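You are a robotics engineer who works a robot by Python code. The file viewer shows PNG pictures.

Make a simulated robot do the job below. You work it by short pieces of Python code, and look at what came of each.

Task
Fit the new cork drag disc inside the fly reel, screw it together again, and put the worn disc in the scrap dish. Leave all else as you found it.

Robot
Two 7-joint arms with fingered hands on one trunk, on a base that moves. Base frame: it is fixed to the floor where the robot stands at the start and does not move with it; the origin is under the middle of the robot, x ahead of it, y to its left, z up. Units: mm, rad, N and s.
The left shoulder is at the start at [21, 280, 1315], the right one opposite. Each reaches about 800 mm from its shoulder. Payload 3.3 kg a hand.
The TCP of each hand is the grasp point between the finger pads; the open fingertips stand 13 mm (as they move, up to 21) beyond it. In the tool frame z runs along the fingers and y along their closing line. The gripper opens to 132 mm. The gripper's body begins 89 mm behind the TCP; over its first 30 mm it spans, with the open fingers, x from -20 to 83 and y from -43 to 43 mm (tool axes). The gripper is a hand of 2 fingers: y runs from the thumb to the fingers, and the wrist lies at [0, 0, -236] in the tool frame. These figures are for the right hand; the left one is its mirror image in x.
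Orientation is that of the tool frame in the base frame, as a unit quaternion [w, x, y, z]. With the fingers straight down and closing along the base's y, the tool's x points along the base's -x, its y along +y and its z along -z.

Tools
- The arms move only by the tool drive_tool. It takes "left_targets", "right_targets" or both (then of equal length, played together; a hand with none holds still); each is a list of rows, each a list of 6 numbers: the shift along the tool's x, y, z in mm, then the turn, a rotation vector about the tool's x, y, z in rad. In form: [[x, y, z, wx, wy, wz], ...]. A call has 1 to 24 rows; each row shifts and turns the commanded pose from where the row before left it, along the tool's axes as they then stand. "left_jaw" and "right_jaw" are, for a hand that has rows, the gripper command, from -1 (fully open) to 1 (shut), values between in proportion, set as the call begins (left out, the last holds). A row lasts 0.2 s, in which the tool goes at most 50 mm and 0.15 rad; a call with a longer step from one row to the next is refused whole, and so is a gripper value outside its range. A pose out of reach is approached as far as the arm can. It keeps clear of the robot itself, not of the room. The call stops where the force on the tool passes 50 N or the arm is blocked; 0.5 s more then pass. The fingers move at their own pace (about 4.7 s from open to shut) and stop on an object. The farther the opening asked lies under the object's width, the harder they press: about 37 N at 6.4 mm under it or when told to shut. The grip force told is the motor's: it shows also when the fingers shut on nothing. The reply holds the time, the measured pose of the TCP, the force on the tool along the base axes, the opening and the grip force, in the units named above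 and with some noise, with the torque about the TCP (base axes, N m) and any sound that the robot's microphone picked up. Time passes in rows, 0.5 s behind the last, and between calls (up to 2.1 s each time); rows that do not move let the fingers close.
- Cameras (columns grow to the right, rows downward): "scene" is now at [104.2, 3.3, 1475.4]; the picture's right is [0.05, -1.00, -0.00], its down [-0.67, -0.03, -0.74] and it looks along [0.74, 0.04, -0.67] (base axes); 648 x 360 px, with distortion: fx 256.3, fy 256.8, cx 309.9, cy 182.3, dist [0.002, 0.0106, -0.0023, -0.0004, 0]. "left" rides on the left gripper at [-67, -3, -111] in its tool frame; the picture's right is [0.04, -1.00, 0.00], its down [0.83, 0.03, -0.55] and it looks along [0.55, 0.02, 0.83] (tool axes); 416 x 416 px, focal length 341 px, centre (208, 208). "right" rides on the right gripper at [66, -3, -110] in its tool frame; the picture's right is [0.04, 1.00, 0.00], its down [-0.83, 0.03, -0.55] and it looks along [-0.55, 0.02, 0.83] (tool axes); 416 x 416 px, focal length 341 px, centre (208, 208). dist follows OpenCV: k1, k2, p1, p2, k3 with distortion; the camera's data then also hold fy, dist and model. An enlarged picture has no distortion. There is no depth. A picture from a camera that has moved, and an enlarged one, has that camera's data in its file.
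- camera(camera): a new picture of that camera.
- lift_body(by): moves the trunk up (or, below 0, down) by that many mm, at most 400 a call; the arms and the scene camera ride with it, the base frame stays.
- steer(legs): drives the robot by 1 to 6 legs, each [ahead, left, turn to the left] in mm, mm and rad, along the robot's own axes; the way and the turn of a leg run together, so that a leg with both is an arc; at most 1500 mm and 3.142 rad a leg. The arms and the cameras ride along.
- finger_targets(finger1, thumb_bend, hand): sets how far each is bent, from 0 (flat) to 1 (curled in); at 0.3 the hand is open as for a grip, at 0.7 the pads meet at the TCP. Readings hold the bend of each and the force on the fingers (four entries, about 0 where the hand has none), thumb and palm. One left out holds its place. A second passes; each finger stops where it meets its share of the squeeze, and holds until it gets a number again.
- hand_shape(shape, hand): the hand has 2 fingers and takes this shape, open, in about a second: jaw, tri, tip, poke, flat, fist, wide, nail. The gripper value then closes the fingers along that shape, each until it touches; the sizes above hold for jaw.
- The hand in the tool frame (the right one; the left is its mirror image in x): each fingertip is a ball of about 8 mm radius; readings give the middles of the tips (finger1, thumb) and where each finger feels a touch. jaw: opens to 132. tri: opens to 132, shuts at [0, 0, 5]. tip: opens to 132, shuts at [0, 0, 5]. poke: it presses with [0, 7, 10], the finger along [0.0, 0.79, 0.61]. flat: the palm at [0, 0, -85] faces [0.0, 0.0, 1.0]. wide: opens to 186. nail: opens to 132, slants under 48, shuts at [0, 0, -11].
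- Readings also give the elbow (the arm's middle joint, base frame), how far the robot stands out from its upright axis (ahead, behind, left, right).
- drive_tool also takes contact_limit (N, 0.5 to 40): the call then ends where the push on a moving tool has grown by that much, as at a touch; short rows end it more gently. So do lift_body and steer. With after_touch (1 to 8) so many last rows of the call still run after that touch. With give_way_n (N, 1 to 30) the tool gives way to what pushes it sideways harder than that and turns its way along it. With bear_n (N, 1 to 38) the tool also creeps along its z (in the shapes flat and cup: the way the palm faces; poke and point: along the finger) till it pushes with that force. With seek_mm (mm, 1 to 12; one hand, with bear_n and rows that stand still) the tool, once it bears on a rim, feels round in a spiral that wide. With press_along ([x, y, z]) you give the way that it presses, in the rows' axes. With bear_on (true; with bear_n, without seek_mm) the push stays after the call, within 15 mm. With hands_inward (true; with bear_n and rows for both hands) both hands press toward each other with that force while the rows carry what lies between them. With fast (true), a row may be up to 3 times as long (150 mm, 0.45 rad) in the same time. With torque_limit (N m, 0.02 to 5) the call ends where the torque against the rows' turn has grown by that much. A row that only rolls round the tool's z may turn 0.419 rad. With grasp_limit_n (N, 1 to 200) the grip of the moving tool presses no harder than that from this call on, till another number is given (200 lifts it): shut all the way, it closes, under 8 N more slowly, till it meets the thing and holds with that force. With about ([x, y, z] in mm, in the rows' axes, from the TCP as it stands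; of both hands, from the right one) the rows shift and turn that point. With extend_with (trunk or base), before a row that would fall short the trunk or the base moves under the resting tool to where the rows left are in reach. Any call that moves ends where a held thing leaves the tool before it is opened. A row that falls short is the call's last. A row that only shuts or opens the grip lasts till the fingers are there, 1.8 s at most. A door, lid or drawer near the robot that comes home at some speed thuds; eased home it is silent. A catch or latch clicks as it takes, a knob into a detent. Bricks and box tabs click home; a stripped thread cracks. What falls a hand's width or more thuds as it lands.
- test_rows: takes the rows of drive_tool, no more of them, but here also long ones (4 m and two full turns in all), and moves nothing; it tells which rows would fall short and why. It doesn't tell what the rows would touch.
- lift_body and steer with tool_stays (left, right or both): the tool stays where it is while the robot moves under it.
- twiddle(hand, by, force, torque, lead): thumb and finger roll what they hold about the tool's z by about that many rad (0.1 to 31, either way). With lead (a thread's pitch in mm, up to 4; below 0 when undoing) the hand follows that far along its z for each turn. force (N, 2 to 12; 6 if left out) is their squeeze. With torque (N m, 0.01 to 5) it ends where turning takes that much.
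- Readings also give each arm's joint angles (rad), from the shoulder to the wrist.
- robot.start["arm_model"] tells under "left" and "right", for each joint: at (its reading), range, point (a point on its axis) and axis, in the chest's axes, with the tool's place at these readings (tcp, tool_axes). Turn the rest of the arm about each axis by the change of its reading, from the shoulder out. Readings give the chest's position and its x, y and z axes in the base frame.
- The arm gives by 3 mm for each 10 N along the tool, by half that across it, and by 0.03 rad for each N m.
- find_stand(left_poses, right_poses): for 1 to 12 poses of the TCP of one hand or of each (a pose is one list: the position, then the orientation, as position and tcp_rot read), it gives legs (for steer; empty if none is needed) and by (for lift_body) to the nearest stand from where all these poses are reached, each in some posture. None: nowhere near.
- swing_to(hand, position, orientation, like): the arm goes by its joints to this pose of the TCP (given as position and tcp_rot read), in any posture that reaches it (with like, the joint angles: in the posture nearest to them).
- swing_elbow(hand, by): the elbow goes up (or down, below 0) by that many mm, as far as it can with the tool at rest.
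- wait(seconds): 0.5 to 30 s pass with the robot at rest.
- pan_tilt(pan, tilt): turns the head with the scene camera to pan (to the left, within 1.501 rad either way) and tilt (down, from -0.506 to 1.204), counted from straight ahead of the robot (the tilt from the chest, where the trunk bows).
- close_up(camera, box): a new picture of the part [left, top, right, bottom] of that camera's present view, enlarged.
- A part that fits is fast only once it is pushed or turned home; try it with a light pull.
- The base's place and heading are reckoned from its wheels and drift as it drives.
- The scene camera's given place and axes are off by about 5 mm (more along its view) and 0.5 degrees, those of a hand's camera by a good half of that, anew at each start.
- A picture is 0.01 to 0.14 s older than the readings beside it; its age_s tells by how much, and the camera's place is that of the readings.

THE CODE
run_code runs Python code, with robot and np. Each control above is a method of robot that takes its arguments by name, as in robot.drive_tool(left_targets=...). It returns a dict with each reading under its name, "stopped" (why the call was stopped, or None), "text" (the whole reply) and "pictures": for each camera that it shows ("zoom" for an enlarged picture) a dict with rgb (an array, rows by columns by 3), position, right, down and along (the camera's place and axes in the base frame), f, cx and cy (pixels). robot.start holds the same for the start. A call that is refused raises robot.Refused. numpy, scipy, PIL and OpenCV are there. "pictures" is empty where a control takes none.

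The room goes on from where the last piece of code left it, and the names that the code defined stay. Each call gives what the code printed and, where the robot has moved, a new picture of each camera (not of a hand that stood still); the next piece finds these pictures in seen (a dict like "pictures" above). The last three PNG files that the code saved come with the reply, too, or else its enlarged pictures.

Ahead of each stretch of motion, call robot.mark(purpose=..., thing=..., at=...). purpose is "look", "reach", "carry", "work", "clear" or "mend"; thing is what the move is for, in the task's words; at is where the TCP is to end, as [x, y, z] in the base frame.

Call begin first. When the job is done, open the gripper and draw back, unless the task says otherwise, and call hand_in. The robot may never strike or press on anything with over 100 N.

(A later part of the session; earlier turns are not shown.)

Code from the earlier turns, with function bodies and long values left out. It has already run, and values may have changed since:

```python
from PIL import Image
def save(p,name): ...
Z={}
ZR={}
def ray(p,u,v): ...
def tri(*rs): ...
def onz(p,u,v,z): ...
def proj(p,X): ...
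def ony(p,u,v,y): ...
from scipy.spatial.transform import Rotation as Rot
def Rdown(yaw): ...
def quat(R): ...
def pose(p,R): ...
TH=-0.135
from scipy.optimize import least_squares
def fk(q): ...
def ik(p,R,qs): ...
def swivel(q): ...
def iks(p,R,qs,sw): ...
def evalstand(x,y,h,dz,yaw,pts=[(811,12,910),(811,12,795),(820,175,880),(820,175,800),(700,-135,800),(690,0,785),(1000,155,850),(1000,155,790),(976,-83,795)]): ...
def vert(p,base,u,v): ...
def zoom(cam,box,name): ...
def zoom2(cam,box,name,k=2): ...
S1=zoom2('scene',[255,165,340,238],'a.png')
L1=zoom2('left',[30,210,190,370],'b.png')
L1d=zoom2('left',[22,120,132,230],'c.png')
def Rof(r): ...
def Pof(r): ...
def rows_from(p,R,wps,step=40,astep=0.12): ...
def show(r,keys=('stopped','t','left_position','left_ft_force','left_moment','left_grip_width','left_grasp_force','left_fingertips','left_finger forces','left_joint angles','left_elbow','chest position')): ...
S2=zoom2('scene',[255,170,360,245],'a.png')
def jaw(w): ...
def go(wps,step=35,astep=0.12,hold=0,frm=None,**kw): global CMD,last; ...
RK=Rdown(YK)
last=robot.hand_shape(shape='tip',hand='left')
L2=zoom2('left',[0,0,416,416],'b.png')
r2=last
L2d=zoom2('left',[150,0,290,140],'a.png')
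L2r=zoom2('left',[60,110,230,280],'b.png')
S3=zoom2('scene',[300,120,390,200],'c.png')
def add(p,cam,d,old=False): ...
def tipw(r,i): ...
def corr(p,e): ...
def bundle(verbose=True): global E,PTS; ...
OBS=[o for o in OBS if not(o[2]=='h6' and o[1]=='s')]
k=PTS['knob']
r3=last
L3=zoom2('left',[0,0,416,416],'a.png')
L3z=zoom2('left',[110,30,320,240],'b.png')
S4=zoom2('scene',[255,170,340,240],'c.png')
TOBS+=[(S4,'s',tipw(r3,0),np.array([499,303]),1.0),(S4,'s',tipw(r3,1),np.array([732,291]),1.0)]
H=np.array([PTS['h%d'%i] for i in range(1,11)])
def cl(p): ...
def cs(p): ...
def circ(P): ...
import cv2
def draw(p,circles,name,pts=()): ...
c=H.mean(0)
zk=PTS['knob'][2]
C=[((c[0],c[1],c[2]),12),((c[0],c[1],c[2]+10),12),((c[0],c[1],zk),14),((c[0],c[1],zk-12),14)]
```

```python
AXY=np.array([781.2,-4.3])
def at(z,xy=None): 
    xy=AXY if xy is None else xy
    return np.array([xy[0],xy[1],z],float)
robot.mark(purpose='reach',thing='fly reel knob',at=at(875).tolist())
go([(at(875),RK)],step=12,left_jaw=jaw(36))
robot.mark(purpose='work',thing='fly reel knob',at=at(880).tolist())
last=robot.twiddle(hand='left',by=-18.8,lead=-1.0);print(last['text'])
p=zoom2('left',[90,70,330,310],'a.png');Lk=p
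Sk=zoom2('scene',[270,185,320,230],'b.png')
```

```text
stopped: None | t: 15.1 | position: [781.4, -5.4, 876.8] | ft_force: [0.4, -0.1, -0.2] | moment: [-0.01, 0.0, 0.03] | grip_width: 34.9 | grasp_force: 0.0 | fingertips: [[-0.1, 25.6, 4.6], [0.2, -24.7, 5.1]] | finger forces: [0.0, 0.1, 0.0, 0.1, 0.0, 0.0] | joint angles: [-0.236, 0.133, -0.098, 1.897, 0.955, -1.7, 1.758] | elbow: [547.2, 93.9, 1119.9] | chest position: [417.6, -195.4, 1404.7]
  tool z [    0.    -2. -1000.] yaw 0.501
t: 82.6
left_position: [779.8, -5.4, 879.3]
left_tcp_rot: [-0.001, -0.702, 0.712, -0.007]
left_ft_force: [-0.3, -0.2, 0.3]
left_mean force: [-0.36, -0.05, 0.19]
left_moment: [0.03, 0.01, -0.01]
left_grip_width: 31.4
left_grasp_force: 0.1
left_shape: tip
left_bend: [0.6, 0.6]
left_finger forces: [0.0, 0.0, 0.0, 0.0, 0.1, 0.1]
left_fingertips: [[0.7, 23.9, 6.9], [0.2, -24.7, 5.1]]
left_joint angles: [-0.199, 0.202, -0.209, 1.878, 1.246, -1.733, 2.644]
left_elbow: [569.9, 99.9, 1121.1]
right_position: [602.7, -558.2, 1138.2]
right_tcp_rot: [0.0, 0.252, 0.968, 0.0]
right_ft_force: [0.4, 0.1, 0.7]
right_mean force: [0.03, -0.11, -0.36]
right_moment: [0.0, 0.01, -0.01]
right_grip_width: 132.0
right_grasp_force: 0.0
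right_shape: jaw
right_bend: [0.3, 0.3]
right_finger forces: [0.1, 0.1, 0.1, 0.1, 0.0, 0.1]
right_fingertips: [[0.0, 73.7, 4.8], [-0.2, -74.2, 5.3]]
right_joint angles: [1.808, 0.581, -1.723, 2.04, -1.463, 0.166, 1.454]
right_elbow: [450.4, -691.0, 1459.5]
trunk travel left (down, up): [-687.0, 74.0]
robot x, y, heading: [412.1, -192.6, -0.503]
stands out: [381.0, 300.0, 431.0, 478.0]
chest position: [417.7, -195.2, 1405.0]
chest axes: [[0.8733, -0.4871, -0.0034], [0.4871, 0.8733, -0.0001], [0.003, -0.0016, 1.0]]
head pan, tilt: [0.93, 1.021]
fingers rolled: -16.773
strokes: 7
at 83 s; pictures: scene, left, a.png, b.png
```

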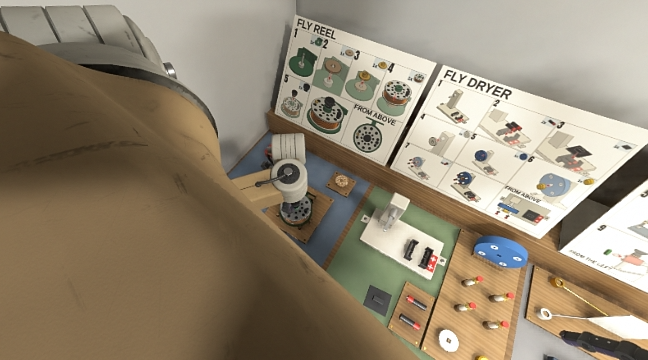

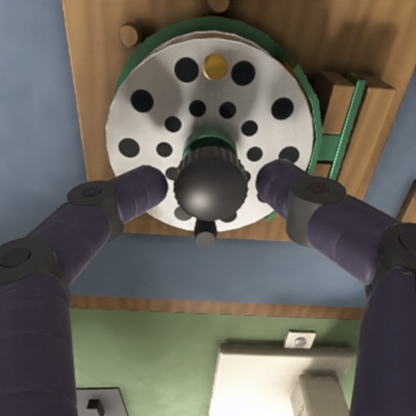

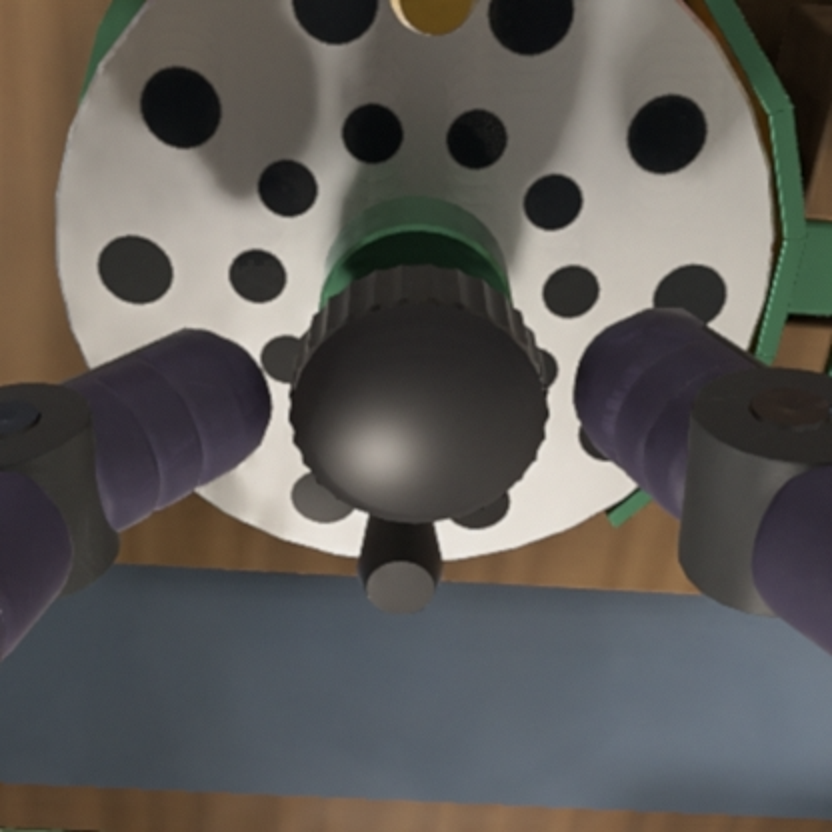

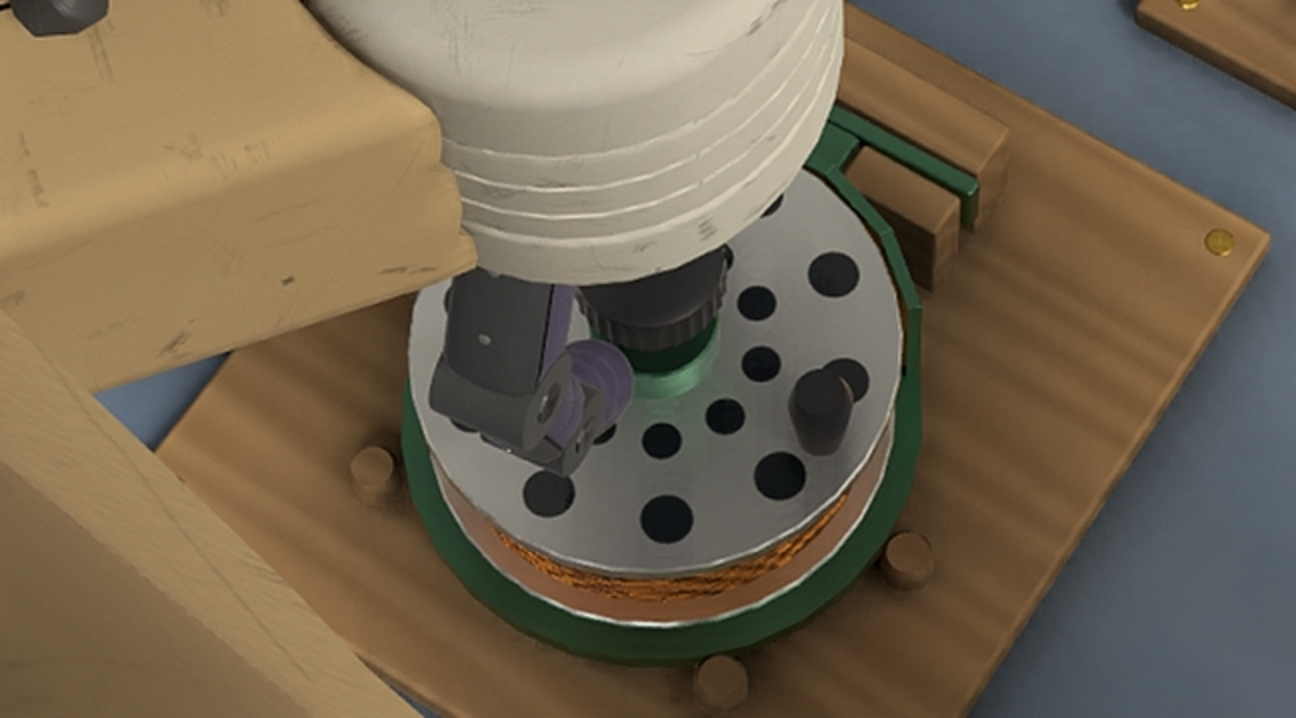

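```python
print(last['stopped'])
print(vert(cl(Lk),at(800),419,411), vert(cl(L3z),at(800),410,516))
for uv,k in [((180,107),'h7'),((667,134),'h3'),((135,269),'h5')]: print(onz(cl(Lk),*uv,844.3)-PTS[k])
for z in (875,877,879,881): print(z,circ([onz(cl(Lk),*uv,z) for uv in [(290,410),(549,405),(420,522),(420,300)]]))
```

```text
None
(array([780.8 ,  -4.29, 875.36]), [0.4, 0.4]) (array([781.19,  -4.28, 873.87]), [0.02, 0.02])
[-1.26  0.01 -0.11]
[-1.4   0.96 -0.16]
[-0.71 -0.06  0.09]
875 (array([780.4 ,  -5.35]), 13.97, 0.0)
877 (array([780.44,  -4.14]), 13.71, 0.0)
879 (array([780.48,  -2.92]), 13.46, 0.0)
881 (array([780.51,  -1.7 ]), 13.2, 0.0)
at 83 s; pictures: none, as the robot has not moved
```

```python
robot.mark(purpose='work',thing='fly reel knob',at=at(885).tolist())
last=robot.twiddle(hand='left',by=-25,lead=-1.0);show(last);print(last['text'][-300:])
Lk=zoom2('left',[90,70,330,310],'a.png')
```

```text
stopped: it has come off its thread and is still held | t: 119.3 | position: [780.1, -4.4, 885.1] | ft_force: [-0.4, -0.9, -0.3] | moment: [-0.02, -0.01, -0.02] | grip_width: 23.2 | grasp_force: 9.4 | fingertips: [[0.2, 18.1, 4.4], [0.0, -19.5, 3.8]] | finger forces: [8.1, 0.1, 0.0, 0.0, 8.0, 0.0] | joint angles: [-0.206, 0.23, -0.229, 1.904, 1.232, -1.754, 2.691] | elbow: [571.0, 108.0, 1123.3] | chest position: [417.7, -195.2, 1405.2]
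  tool z [    6.    -9. -1000.] yaw 1.562
6, -0.503]
stands out: [381.0, 300.0, 431.0, 478.0]
chest position: [417.7, -195.2, 1405.2]
chest axes: [[0.8734, -0.4871, -0.0034], [0.4871, 0.8734, -0.0001], [0.003, -0.0016, 1.0]]
head pan, tilt: [0.93, 1.021]
fingers rolled: -9.425
strokes: 4
stopped: it has come off its thread and is still held
at 119 s; pictures: scene, left, a.png
```

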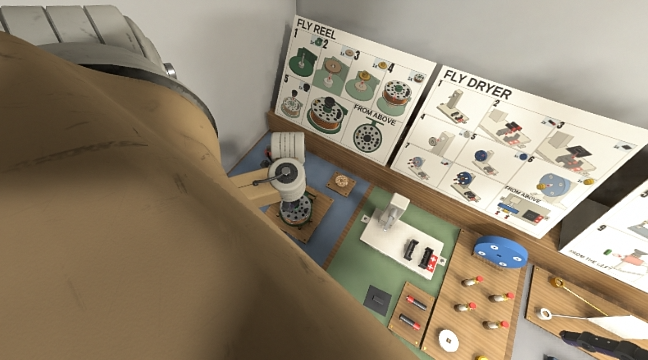

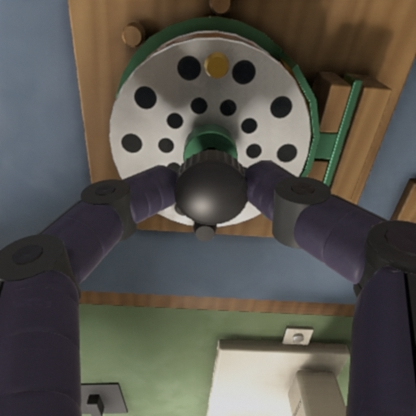

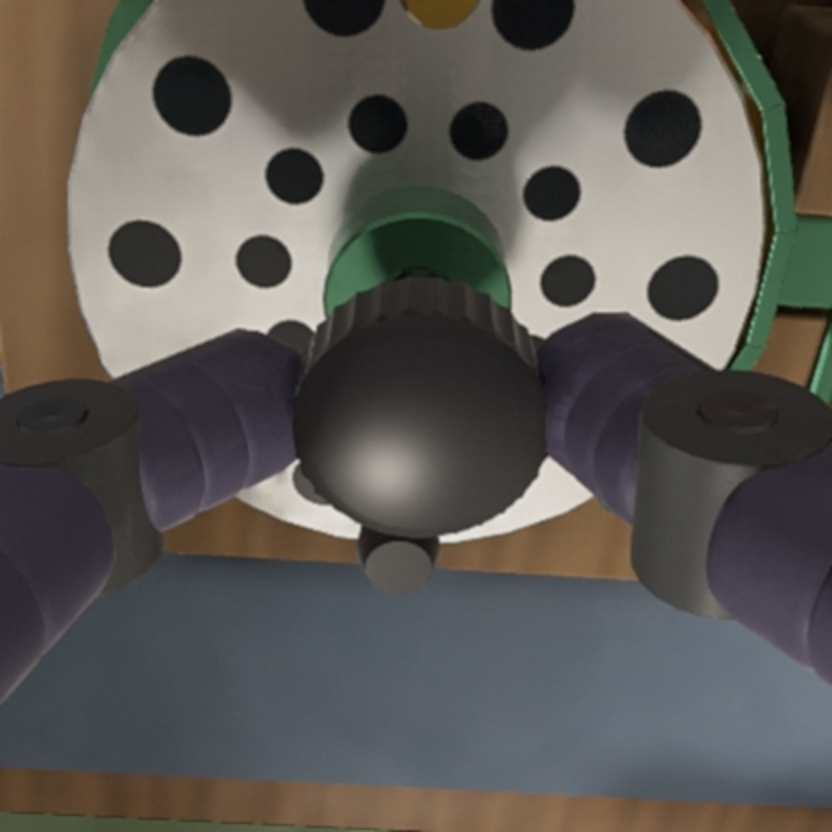

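```python
rk_off=last;Lk_off=Lk
print('table',tri(ray(cs(S3),878,568),ray(corr(Z['w'],E['s']),391,87)))
b=onz(cl(L1d),797,536,806.3);print('board side',vert(cl(L1d),b,804,513))
b=onz(cs(S3),662,682,806.3);print('board side',vert(cs(S3),b,660,696))
U=np.array([np.cos(TH),np.sin(TH)]);V=np.array([-np.sin(TH),np.cos(TH)])
print('mat edge v',(onz(cl(L2),600,300,796)[:2]-AXY)@V)
KXY=AXY+55*U-116*V
R90=Rdown(TH+np.pi/2)
robot.mark(purpose='carry',thing='fly reel knob',at=at(819,KXY).tolist())
p0=Pof(last)
go([(p0+[0,0,18],Rof(last),9),(at(900,AXY+25*U-60*V),R90),(at(870,KXY),R90),(at(828,KXY),R90,16)],step=30)
p=zoom2('left',[60,40,360,340],'a.png');Lk2=p
Sk2=zoom2('scene',[290,180,360,240],'b.png')
```

```text
table (array([ 989.59, -183.28,  789.77]), [2.76, 2.76])
board side (array([ 896.04, -130.34,  799.9 ]), [0.13, 0.13])
board side (array([ 898.97, -129.72,  795.95]), [0.33, 0.33])
mat edge v -155.05595250681
stopped: stopped in row 5 (left hand): the held thing left the tool; the commanded pose is now the measured one | t: 120.4 | position: [793.9, -51.2, 900.2] | ft_force: [-0.1, 0.8, 1.7] | moment: [-0.04, -0.01, -0.02] | grip_width: 5.7 | grasp_force: 0.2 | fingertips: [[-0.4, 8.5, 3.7], [-0.1, -10.1, 4.2]] | finger forces: [0.1, 0.0, 0.0, 0.0, 0.0, 0.0] | joint angles: [-0.075, 0.3, -0.417, 1.887, 1.131, -1.84, 2.889] | elbow: [609.7, 107.0, 1126.5] | chest position: [417.2, -197.2, 1405.5]
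  tool z [   -3.    -3. -1000.] yaw 1.472
at 121 s; pictures: scene, left, a.png, b.png
```

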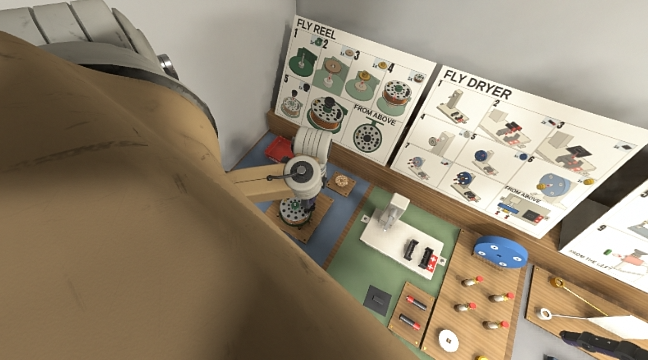

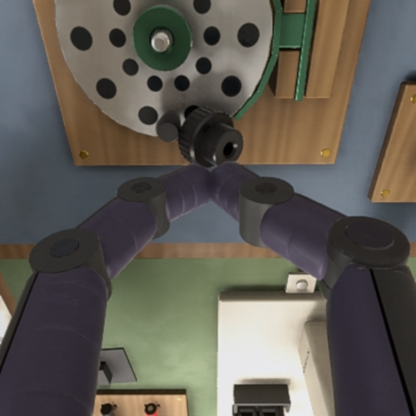

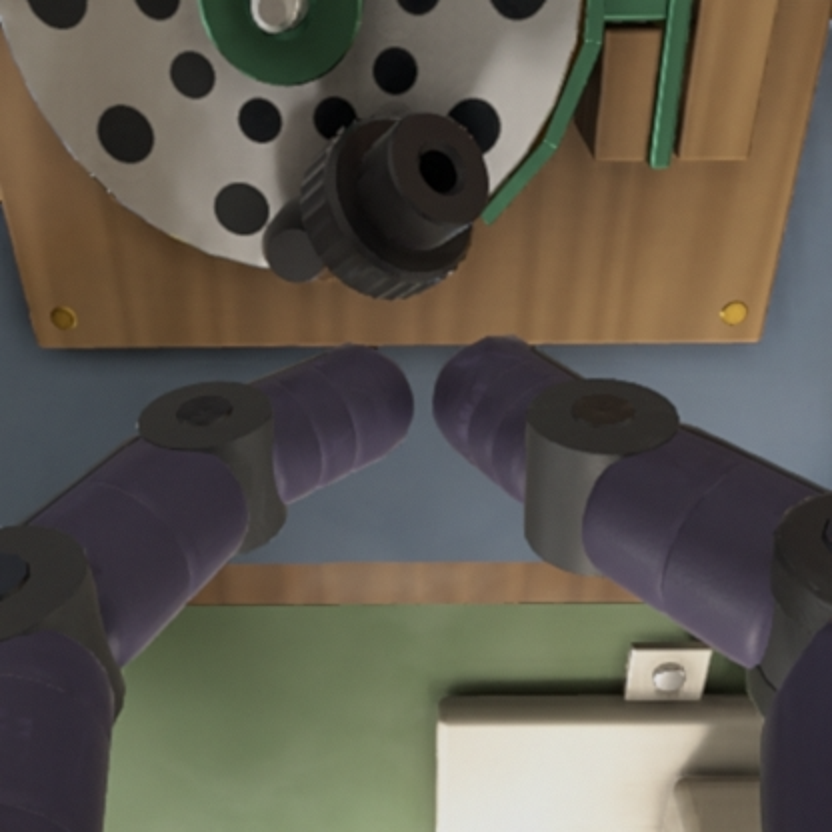

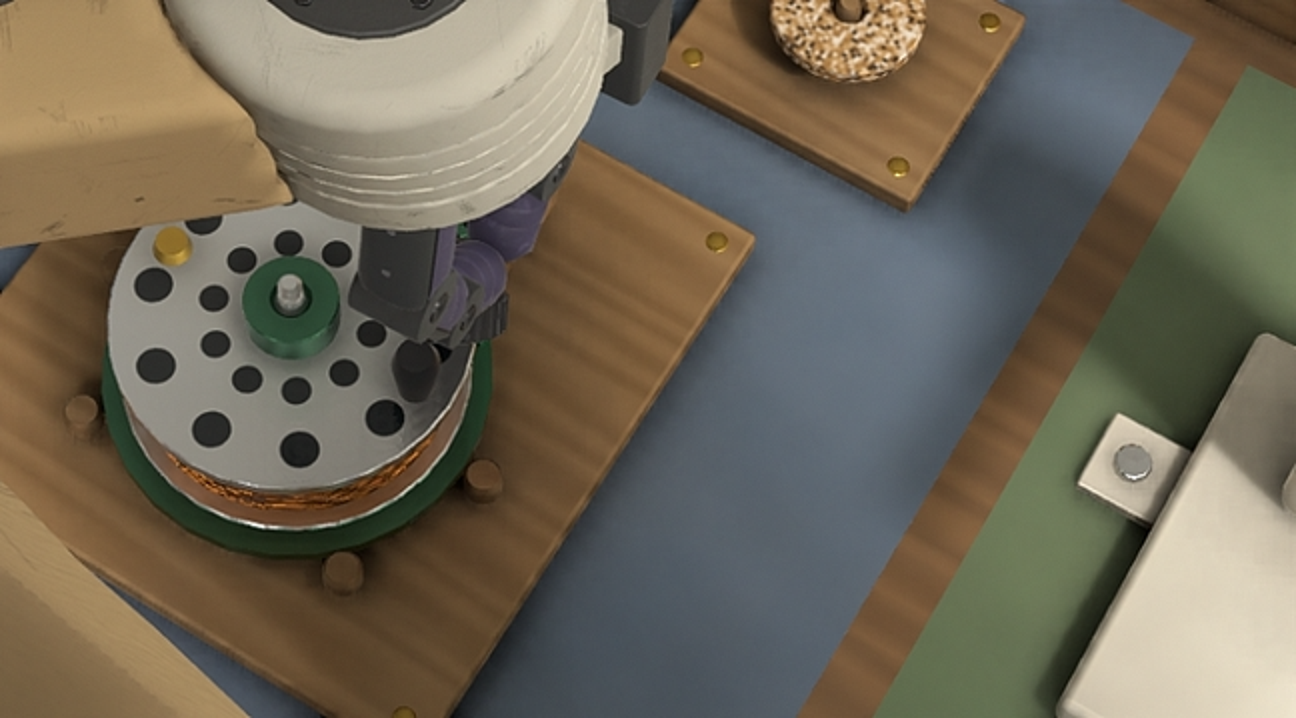

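```python
r4=last
M1=zoom2('left',[130,60,290,220],'a.png')
MS1=zoom2('scene',[285,195,325,225],'b.png')
```

```text
at 121 s; pictures: a.png, b.png
```

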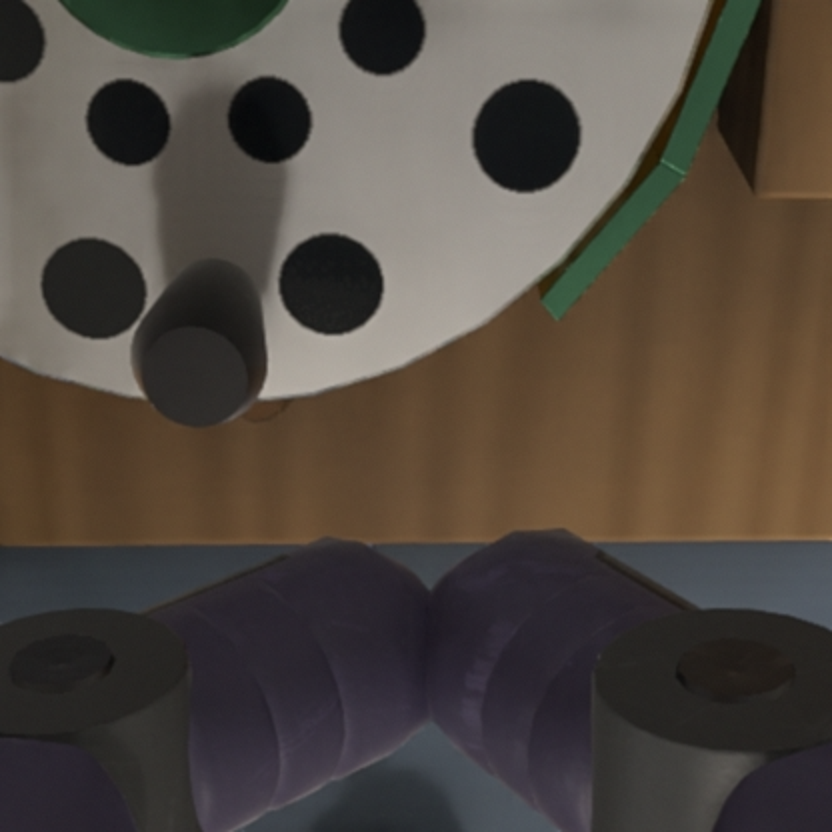

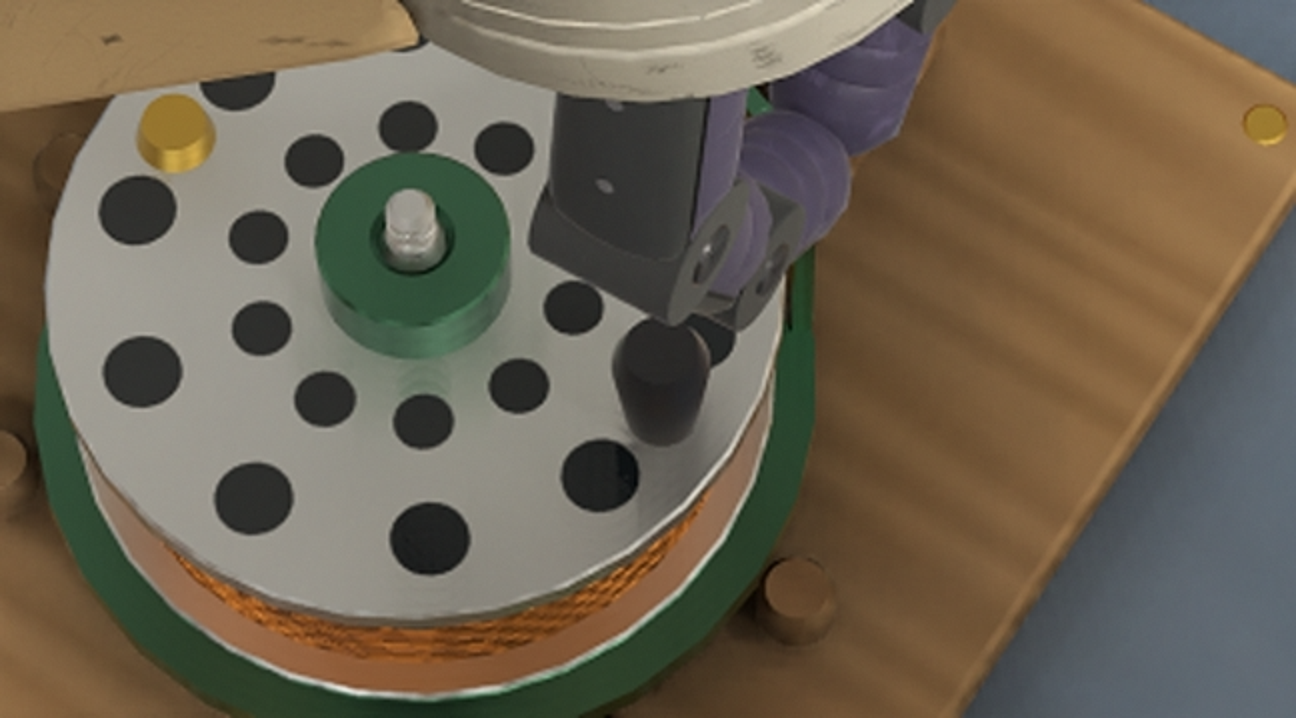

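```python
M1=zoom2('left',[0,0,416,416],'a.png')
MS1=zoom2('scene',[250,160,450,320],'b.png')
```

```text
at 121 s; pictures: a.png, b.png
```

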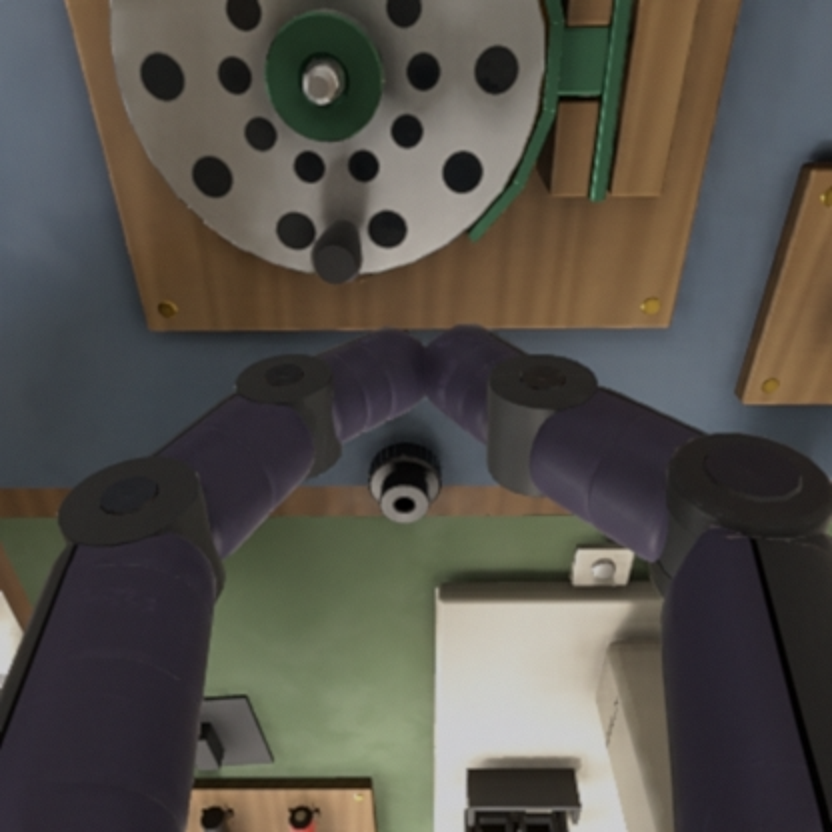

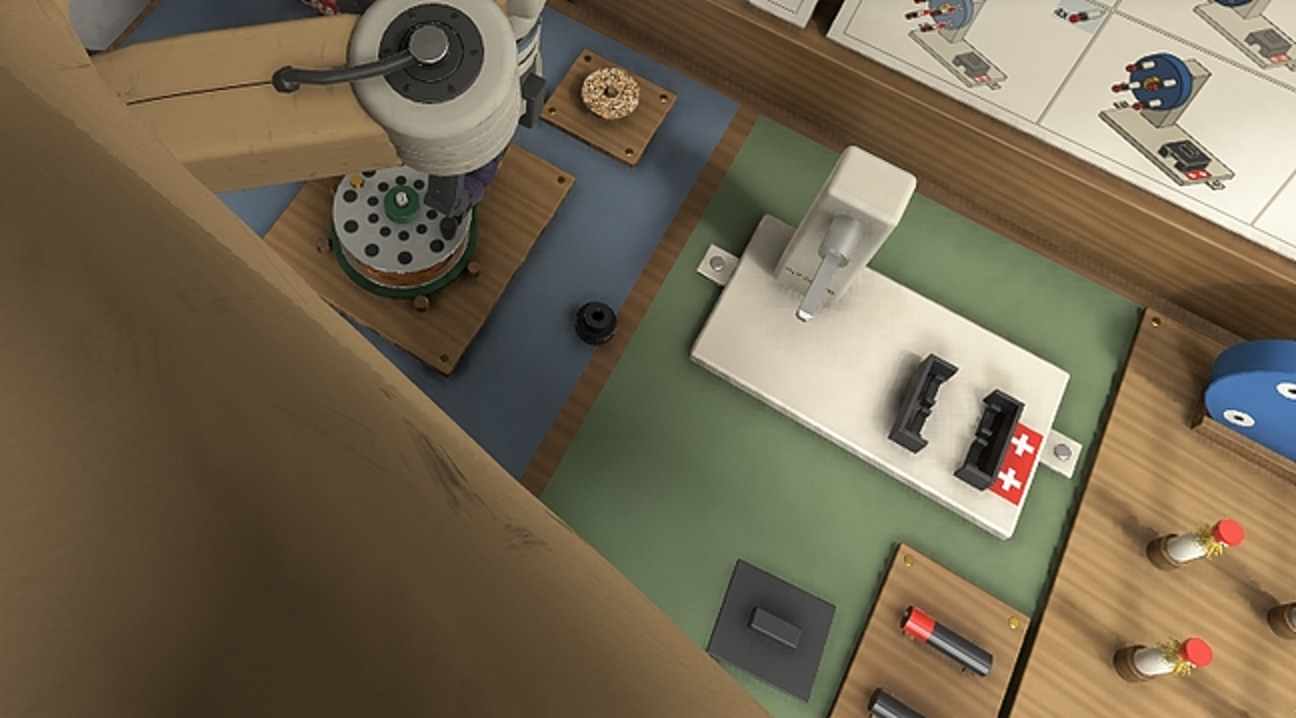

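```python
print('knob',tri(ray(cl(M1),404,504),ray(cs(MS1),596,317)))
print('spindle top',tri(ray(cl(M1),321,84),ray(cs(Sk2),289,286)))
RT=Rdown(TH)
robot.mark(purpose='reach',thing='fly reel spool',at=at(840).tolist())
go([(at(897),Rdown(0.5)),(at(876),RT)],astep=0.11,left_jaw=jaw(108))
r5=last
L5=zoom2('left',[0,0,416,416],'a.png')
S5=zoom2('scene',[265,180,335,235],'b.png')
```

```text
knob (array([ 774.41, -148.77,  817.94]), [1.11, 1.11])
spindle top (array([781.95,  -3.73, 857.75]), [0.17, 0.17])
stopped: None | t: 125.7 | position: [780.6, -4.7, 876.1] | ft_force: [0.6, 0.3, 0.2] | moment: [0.0, -0.03, 0.01] | grip_width: 109.1 | grasp_force: 0.0 | fingertips: [[0.1, 60.9, 6.4], [-0.4, -62.2, 4.1]] | finger forces: [0.0, 0.0, 0.0, 0.0, 0.0, 0.1] | joint angles: [-0.264, 0.066, 0.014, 1.916, 0.712, -1.676, 1.241] | elbow: [535.4, 83.0, 1119.7] | chest position: [416.7, -195.5, 1404.5]
  tool z [   -0.    -2. -1000.] yaw -0.132
at 126 s; pictures: scene, left, a.png, b.png
```

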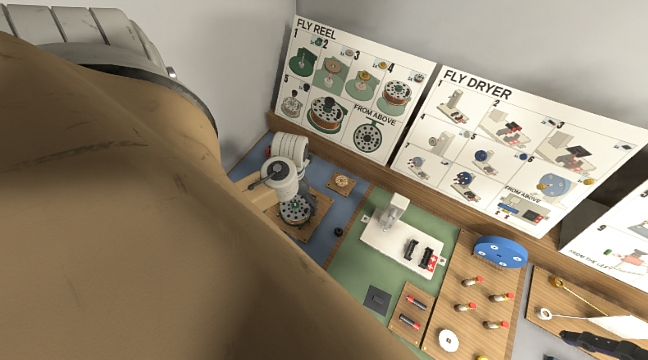

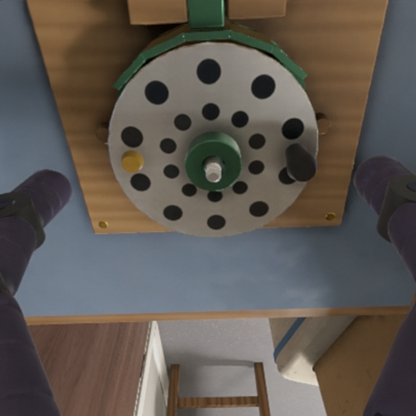

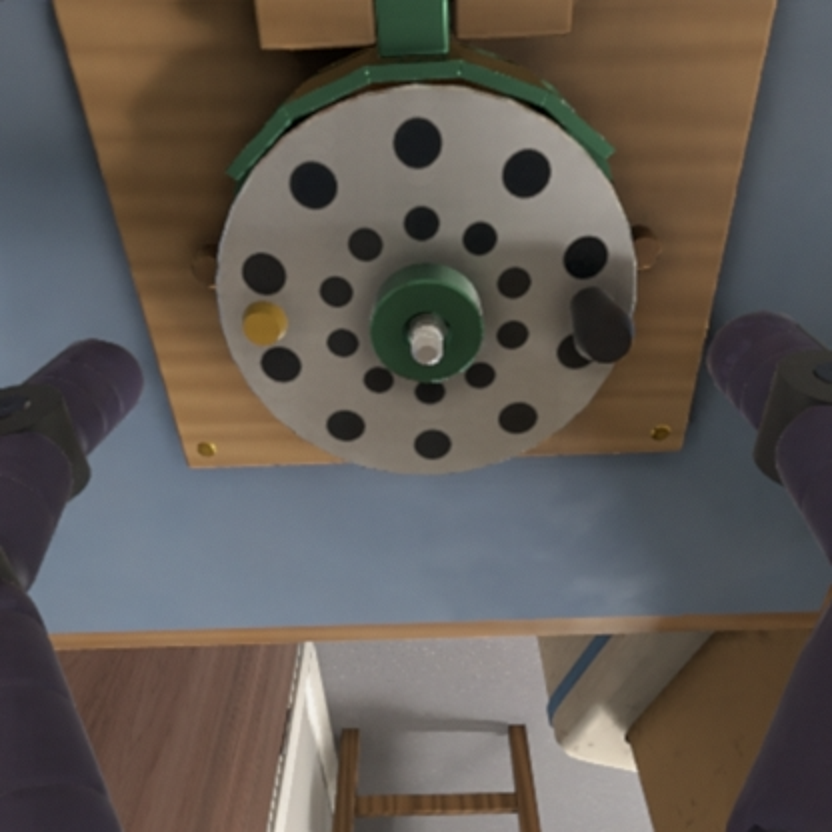

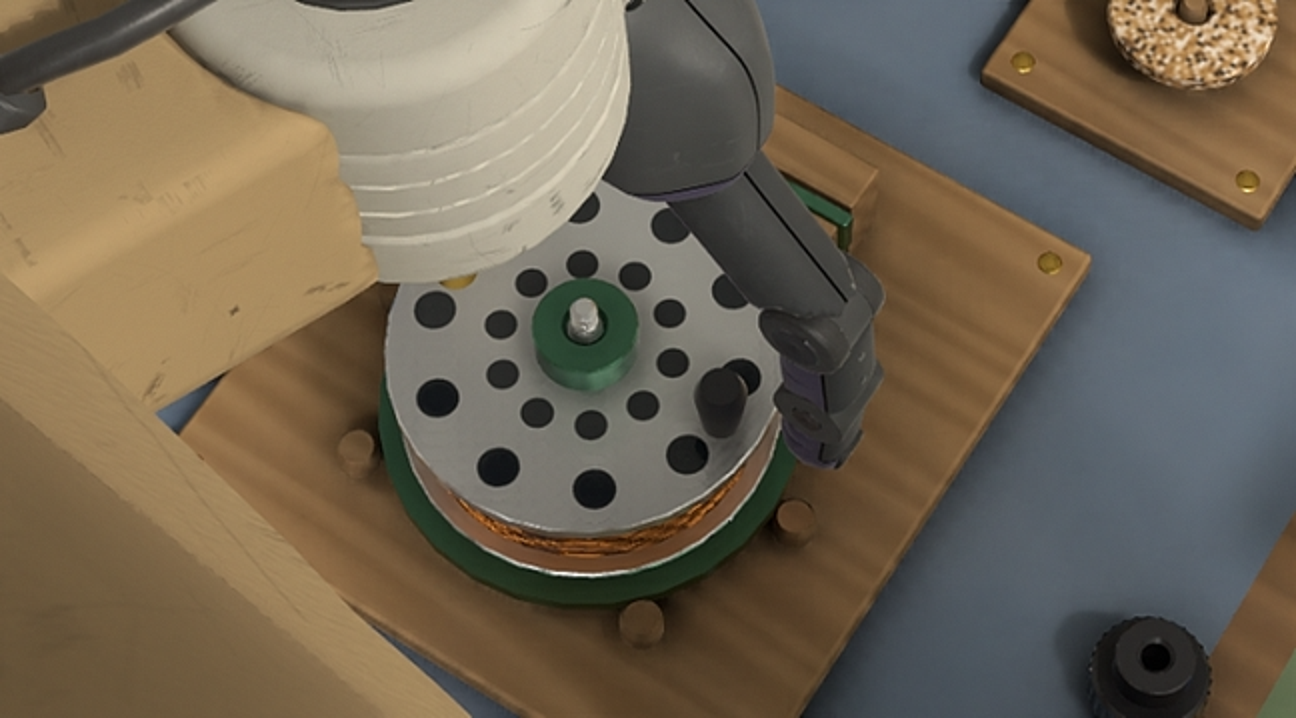

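```python
hs=[(417,142),(526,173),(586,257),(517,417),(432,444),(345,425),(281,364),(264,273),(313,184)]
print(circ([onz(cl(L5),*uv,844.3) for uv in hs]))
print('spindle top',tri(ray(cl(L5),427,352),ray(cs(S5),584,308)))
go([(at(840),RT)],step=13)
go([],hold=3,left_jaw=1.0,grasp_limit_n=12)
r6=last
L6=zoom2('left',[0,0,416,416],'a.png')
S6=zoom2('scene',[265,180,335,235],'b.png')
```

```text
(array([782.93,  -4.72]), 35.73, 0.09)
spindle top (array([781.66,  -4.35, 860.28]), [0.27, 0.27])
stopped: None | t: 126.8 | position: [780.9, -2.8, 839.8] | ft_force: [-0.6, -0.8, -0.2] | moment: [0.01, -0.05, 0.0] | grip_width: 109.0 | grasp_force: 0.1 | fingertips: [[0.1, 60.9, 6.4], [-0.4, -62.2, 4.1]] | finger forces: [0.0, 0.0, 0.1, 0.0, 0.1, 0.1] | joint angles: [-0.223, -0.07, 0.147, 1.763, 0.675, -1.513, 1.107] | elbow: [526.1, 45.3, 1117.1] | chest position: [416.7, -195.6, 1404.5]
  tool z [    0.     0. -1000.] yaw -0.142
stopped: None | t: 129.0 | position: [780.2, -2.7, 838.8] | ft_force: [1.9, -1.2, 0.0] | moment: [0.04, 0.01, 0.0] | grip_width: 77.1 | grasp_force: 12.1 | fingertips: [[-0.4, 44.0, 5.5], [0.1, -52.4, 4.2]] | finger forces: [12.8, 0.1, 0.0, 0.1, 13.9, 0.0] | joint angles: [-0.225, -0.068, 0.143, 1.765, 0.675, -1.511, 1.108] | elbow: [526.1, 45.3, 1117.1] | chest position: [417.1, -195.9, 1404.5]
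  tool z [    6.     6. -1000.] yaw -0.14
at 129 s; pictures: scene, left, a.png, b.png
```

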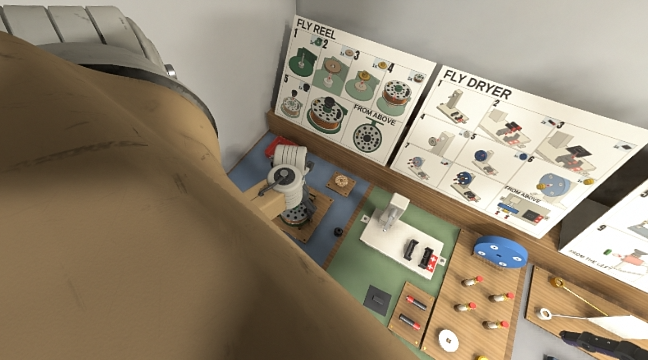

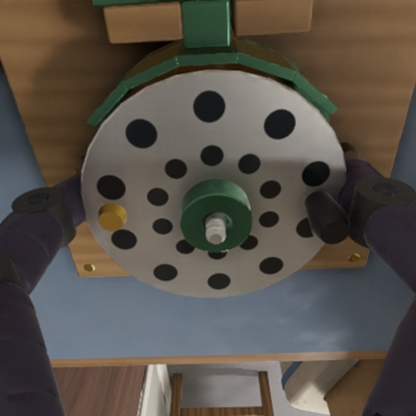

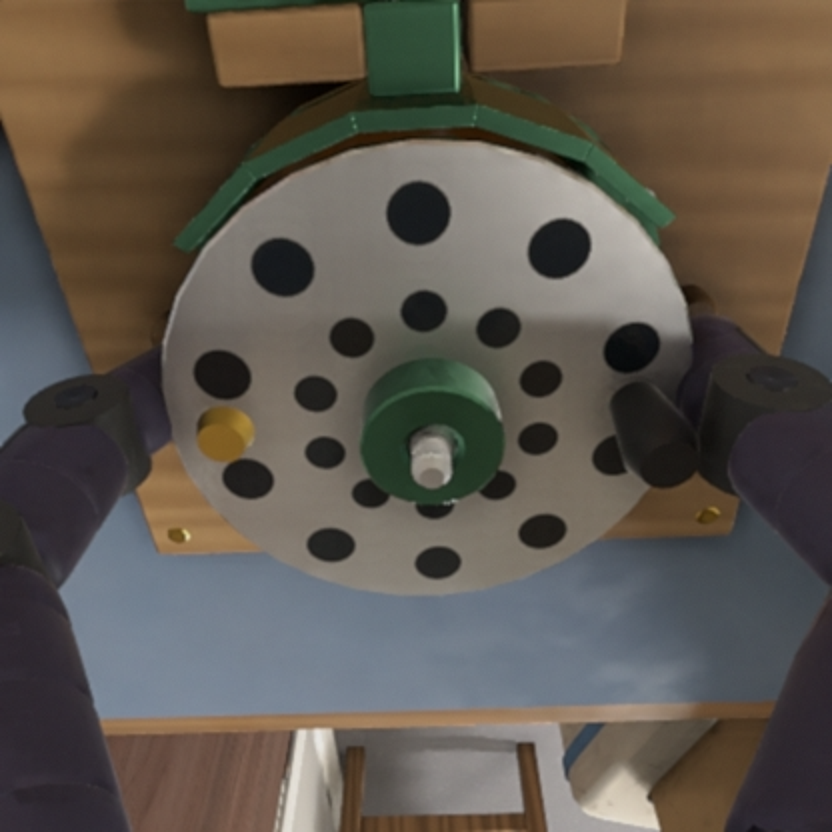

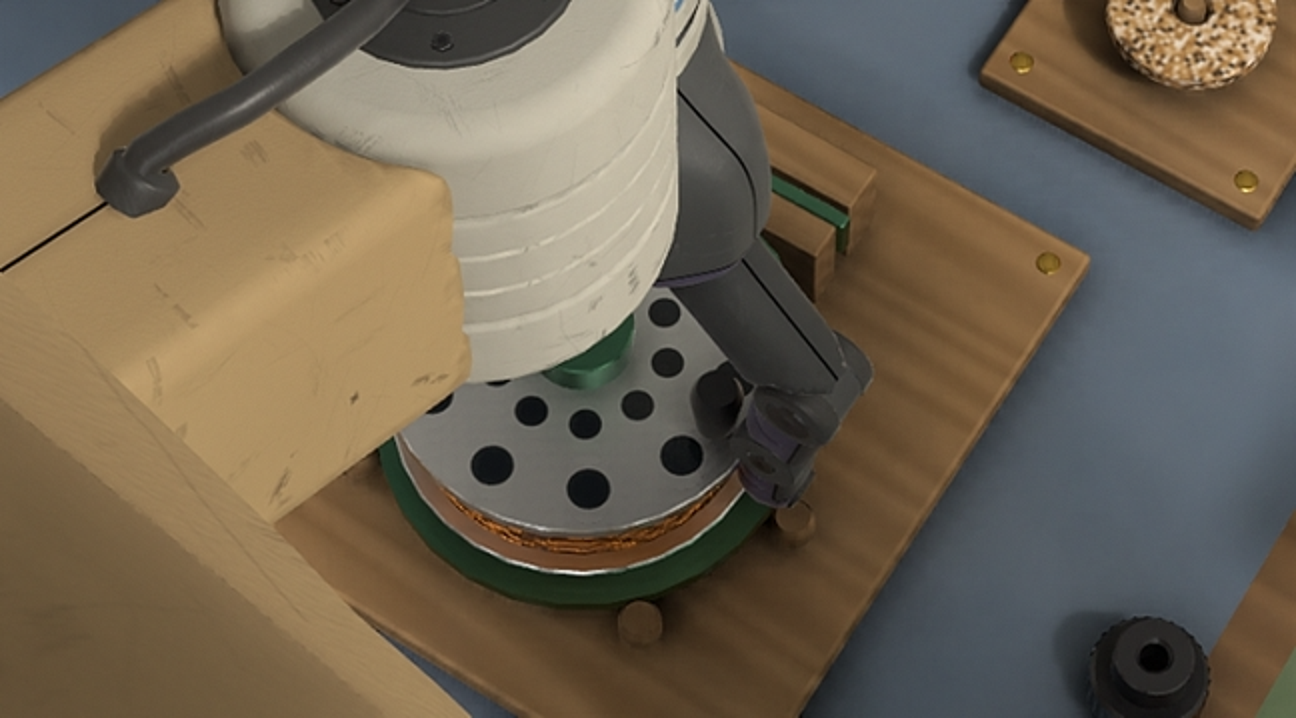

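```python
robot.mark(purpose='carry',thing='fly reel spool',at=at(826,AXY+10*U+165*V).tolist())
go([(Pof(last)+[0,0,24],Rof(last))],step=6,hold=2)
print(last.get('left_mean force'))
L7=zoom2('left',[0,0,416,416],'a.png')
S7=zoom2('scene',[265,180,335,235],'b.png')
```

```text
stopped: None | t: 130.3 | position: [782.1, -2.6, 864.1] | ft_force: [-0.1, -0.5, -1.0] | moment: [0.02, 0.01, 0.0] | grip_width: 76.8 | grasp_force: 11.7 | fingertips: [[-0.4, 44.0, 5.5], [0.1, -52.4, 4.2]] | finger forces: [13.0, 0.1, 0.0, 0.0, 13.1, 0.0] | joint angles: [-0.255, 0.024, 0.047, 1.868, 0.716, -1.62, 1.183] | elbow: [532.2, 73.0, 1119.7] | chest position: [416.8, -195.5, 1404.5]
  tool z [    6.     6. -1000.] yaw -0.14
[-0.31, -0.43, -0.75]
at 130 s; pictures: scene, left, a.png, b.png
```

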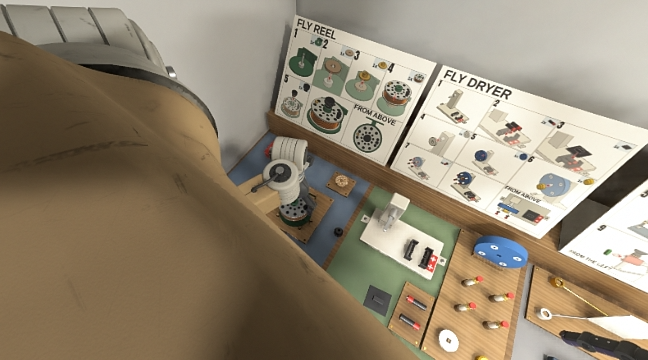

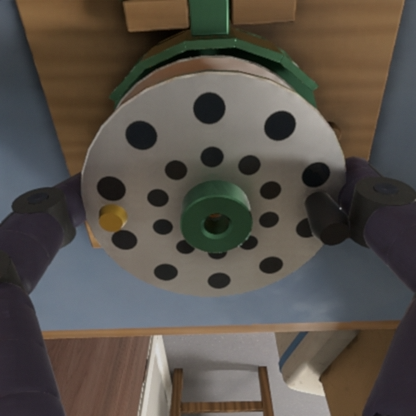

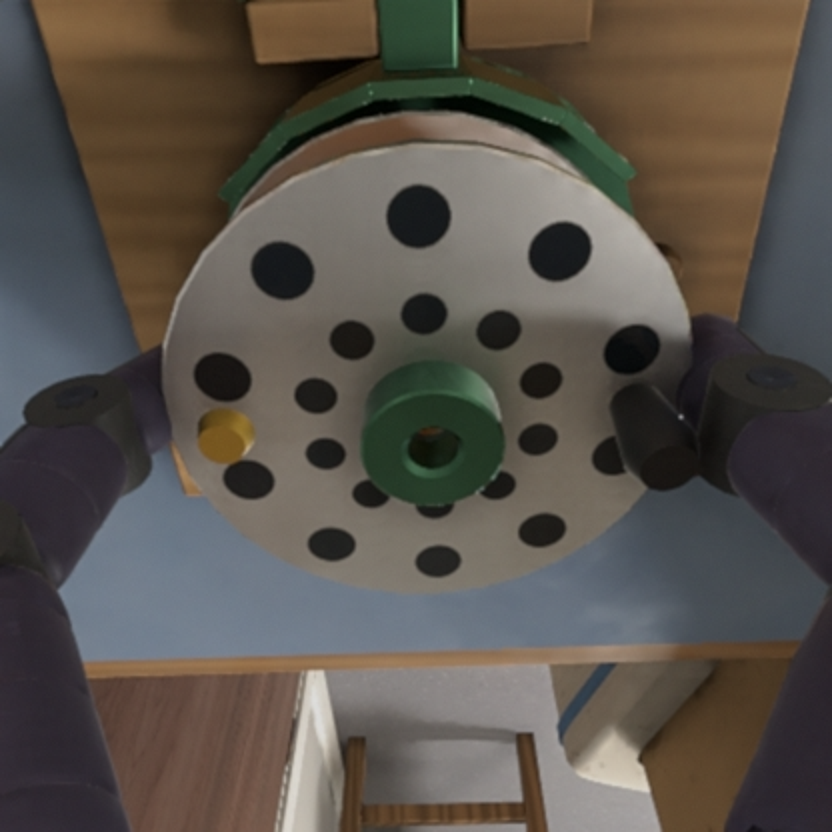

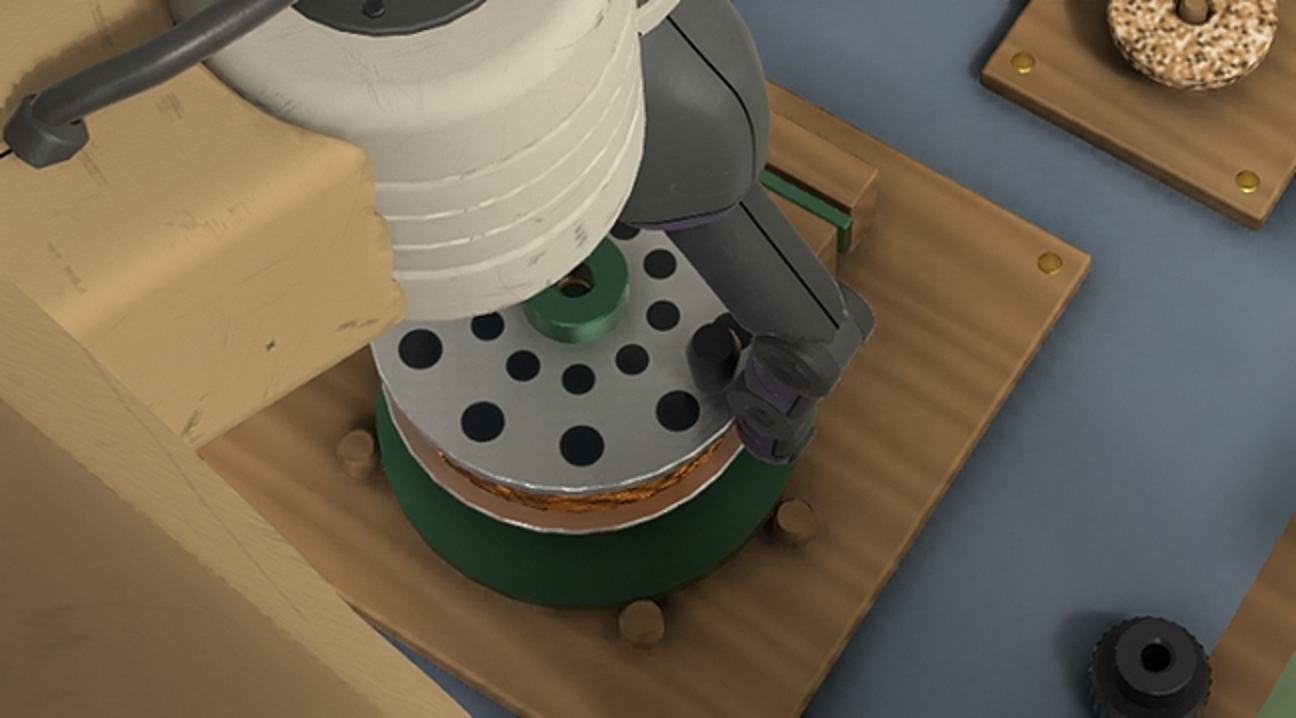

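```python
r7=last
SXY=AXY+30*U+165*V
R_=Rof(last);p0=Pof(last)
go([(np.r_[p0[:2],902],R_,10),(at(906,AXY+4*U+25*V),R_,14),(at(900,SXY-30*V-5*U),R_,28),(at(875,SXY),R_,20),(at(832,SXY),R_,15)])
if last['stopped'] is None:
    go([(at(814,SXY),R_)],step=2,contact_limit=2.5)
r8=last
L8=zoom2('left',[0,0,416,416],'a.png')
S8=zoom2('scene',[270,188,322,232],'b.png')
```

```text
stopped: None | t: 133.9 | position: [833.4, 155.3, 830.9] | ft_force: [0.2, -0.4, -1.1] | moment: [-0.01, 0.0, 0.02] | grip_width: 76.8 | grasp_force: 12.1 | fingertips: [[-0.4, 44.0, 5.5], [0.1, -52.4, 4.2]] | finger forces: [13.0, 0.0, 0.1, 0.1, 13.1, 0.0] | joint angles: [0.052, -0.028, 0.845, 1.491, 0.632, -1.482, 0.464] | elbow: [604.4, 34.9, 1116.4] | chest position: [418.3, -195.5, 1404.1]
  tool z [    4.    -0. -1000.] yaw -0.142
stopped: stopped in row 7 (left hand): the force on the tool changed by as much as was asked; the commanded pose now lies on the row's line, as far along as the tool got | t: 135.8 | position: [831.6, 156.2, 823.3] | ft_force: [-0.5, -0.8, -1.5] | moment: [0.0, 0.0, 0.0] | grip_width: 76.5 | grasp_force: 12.4 | fingertips: [[-0.4, 44.0, 5.5], [0.4, -51.6, 4.3]] | finger forces: [12.7, 0.0, 0.0, 0.0, 12.9, 0.0] | joint angles: [0.07, -0.035, 0.874, 1.456, 0.614, -1.445, 0.456] | elbow: [606.7, 30.2, 1116.2] | chest position: [418.0, -195.5, 1404.1]
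  tool z [    4.     2. -1000.] yaw -0.142
at 136 s; pictures: scene, left, a.png, b.png
```

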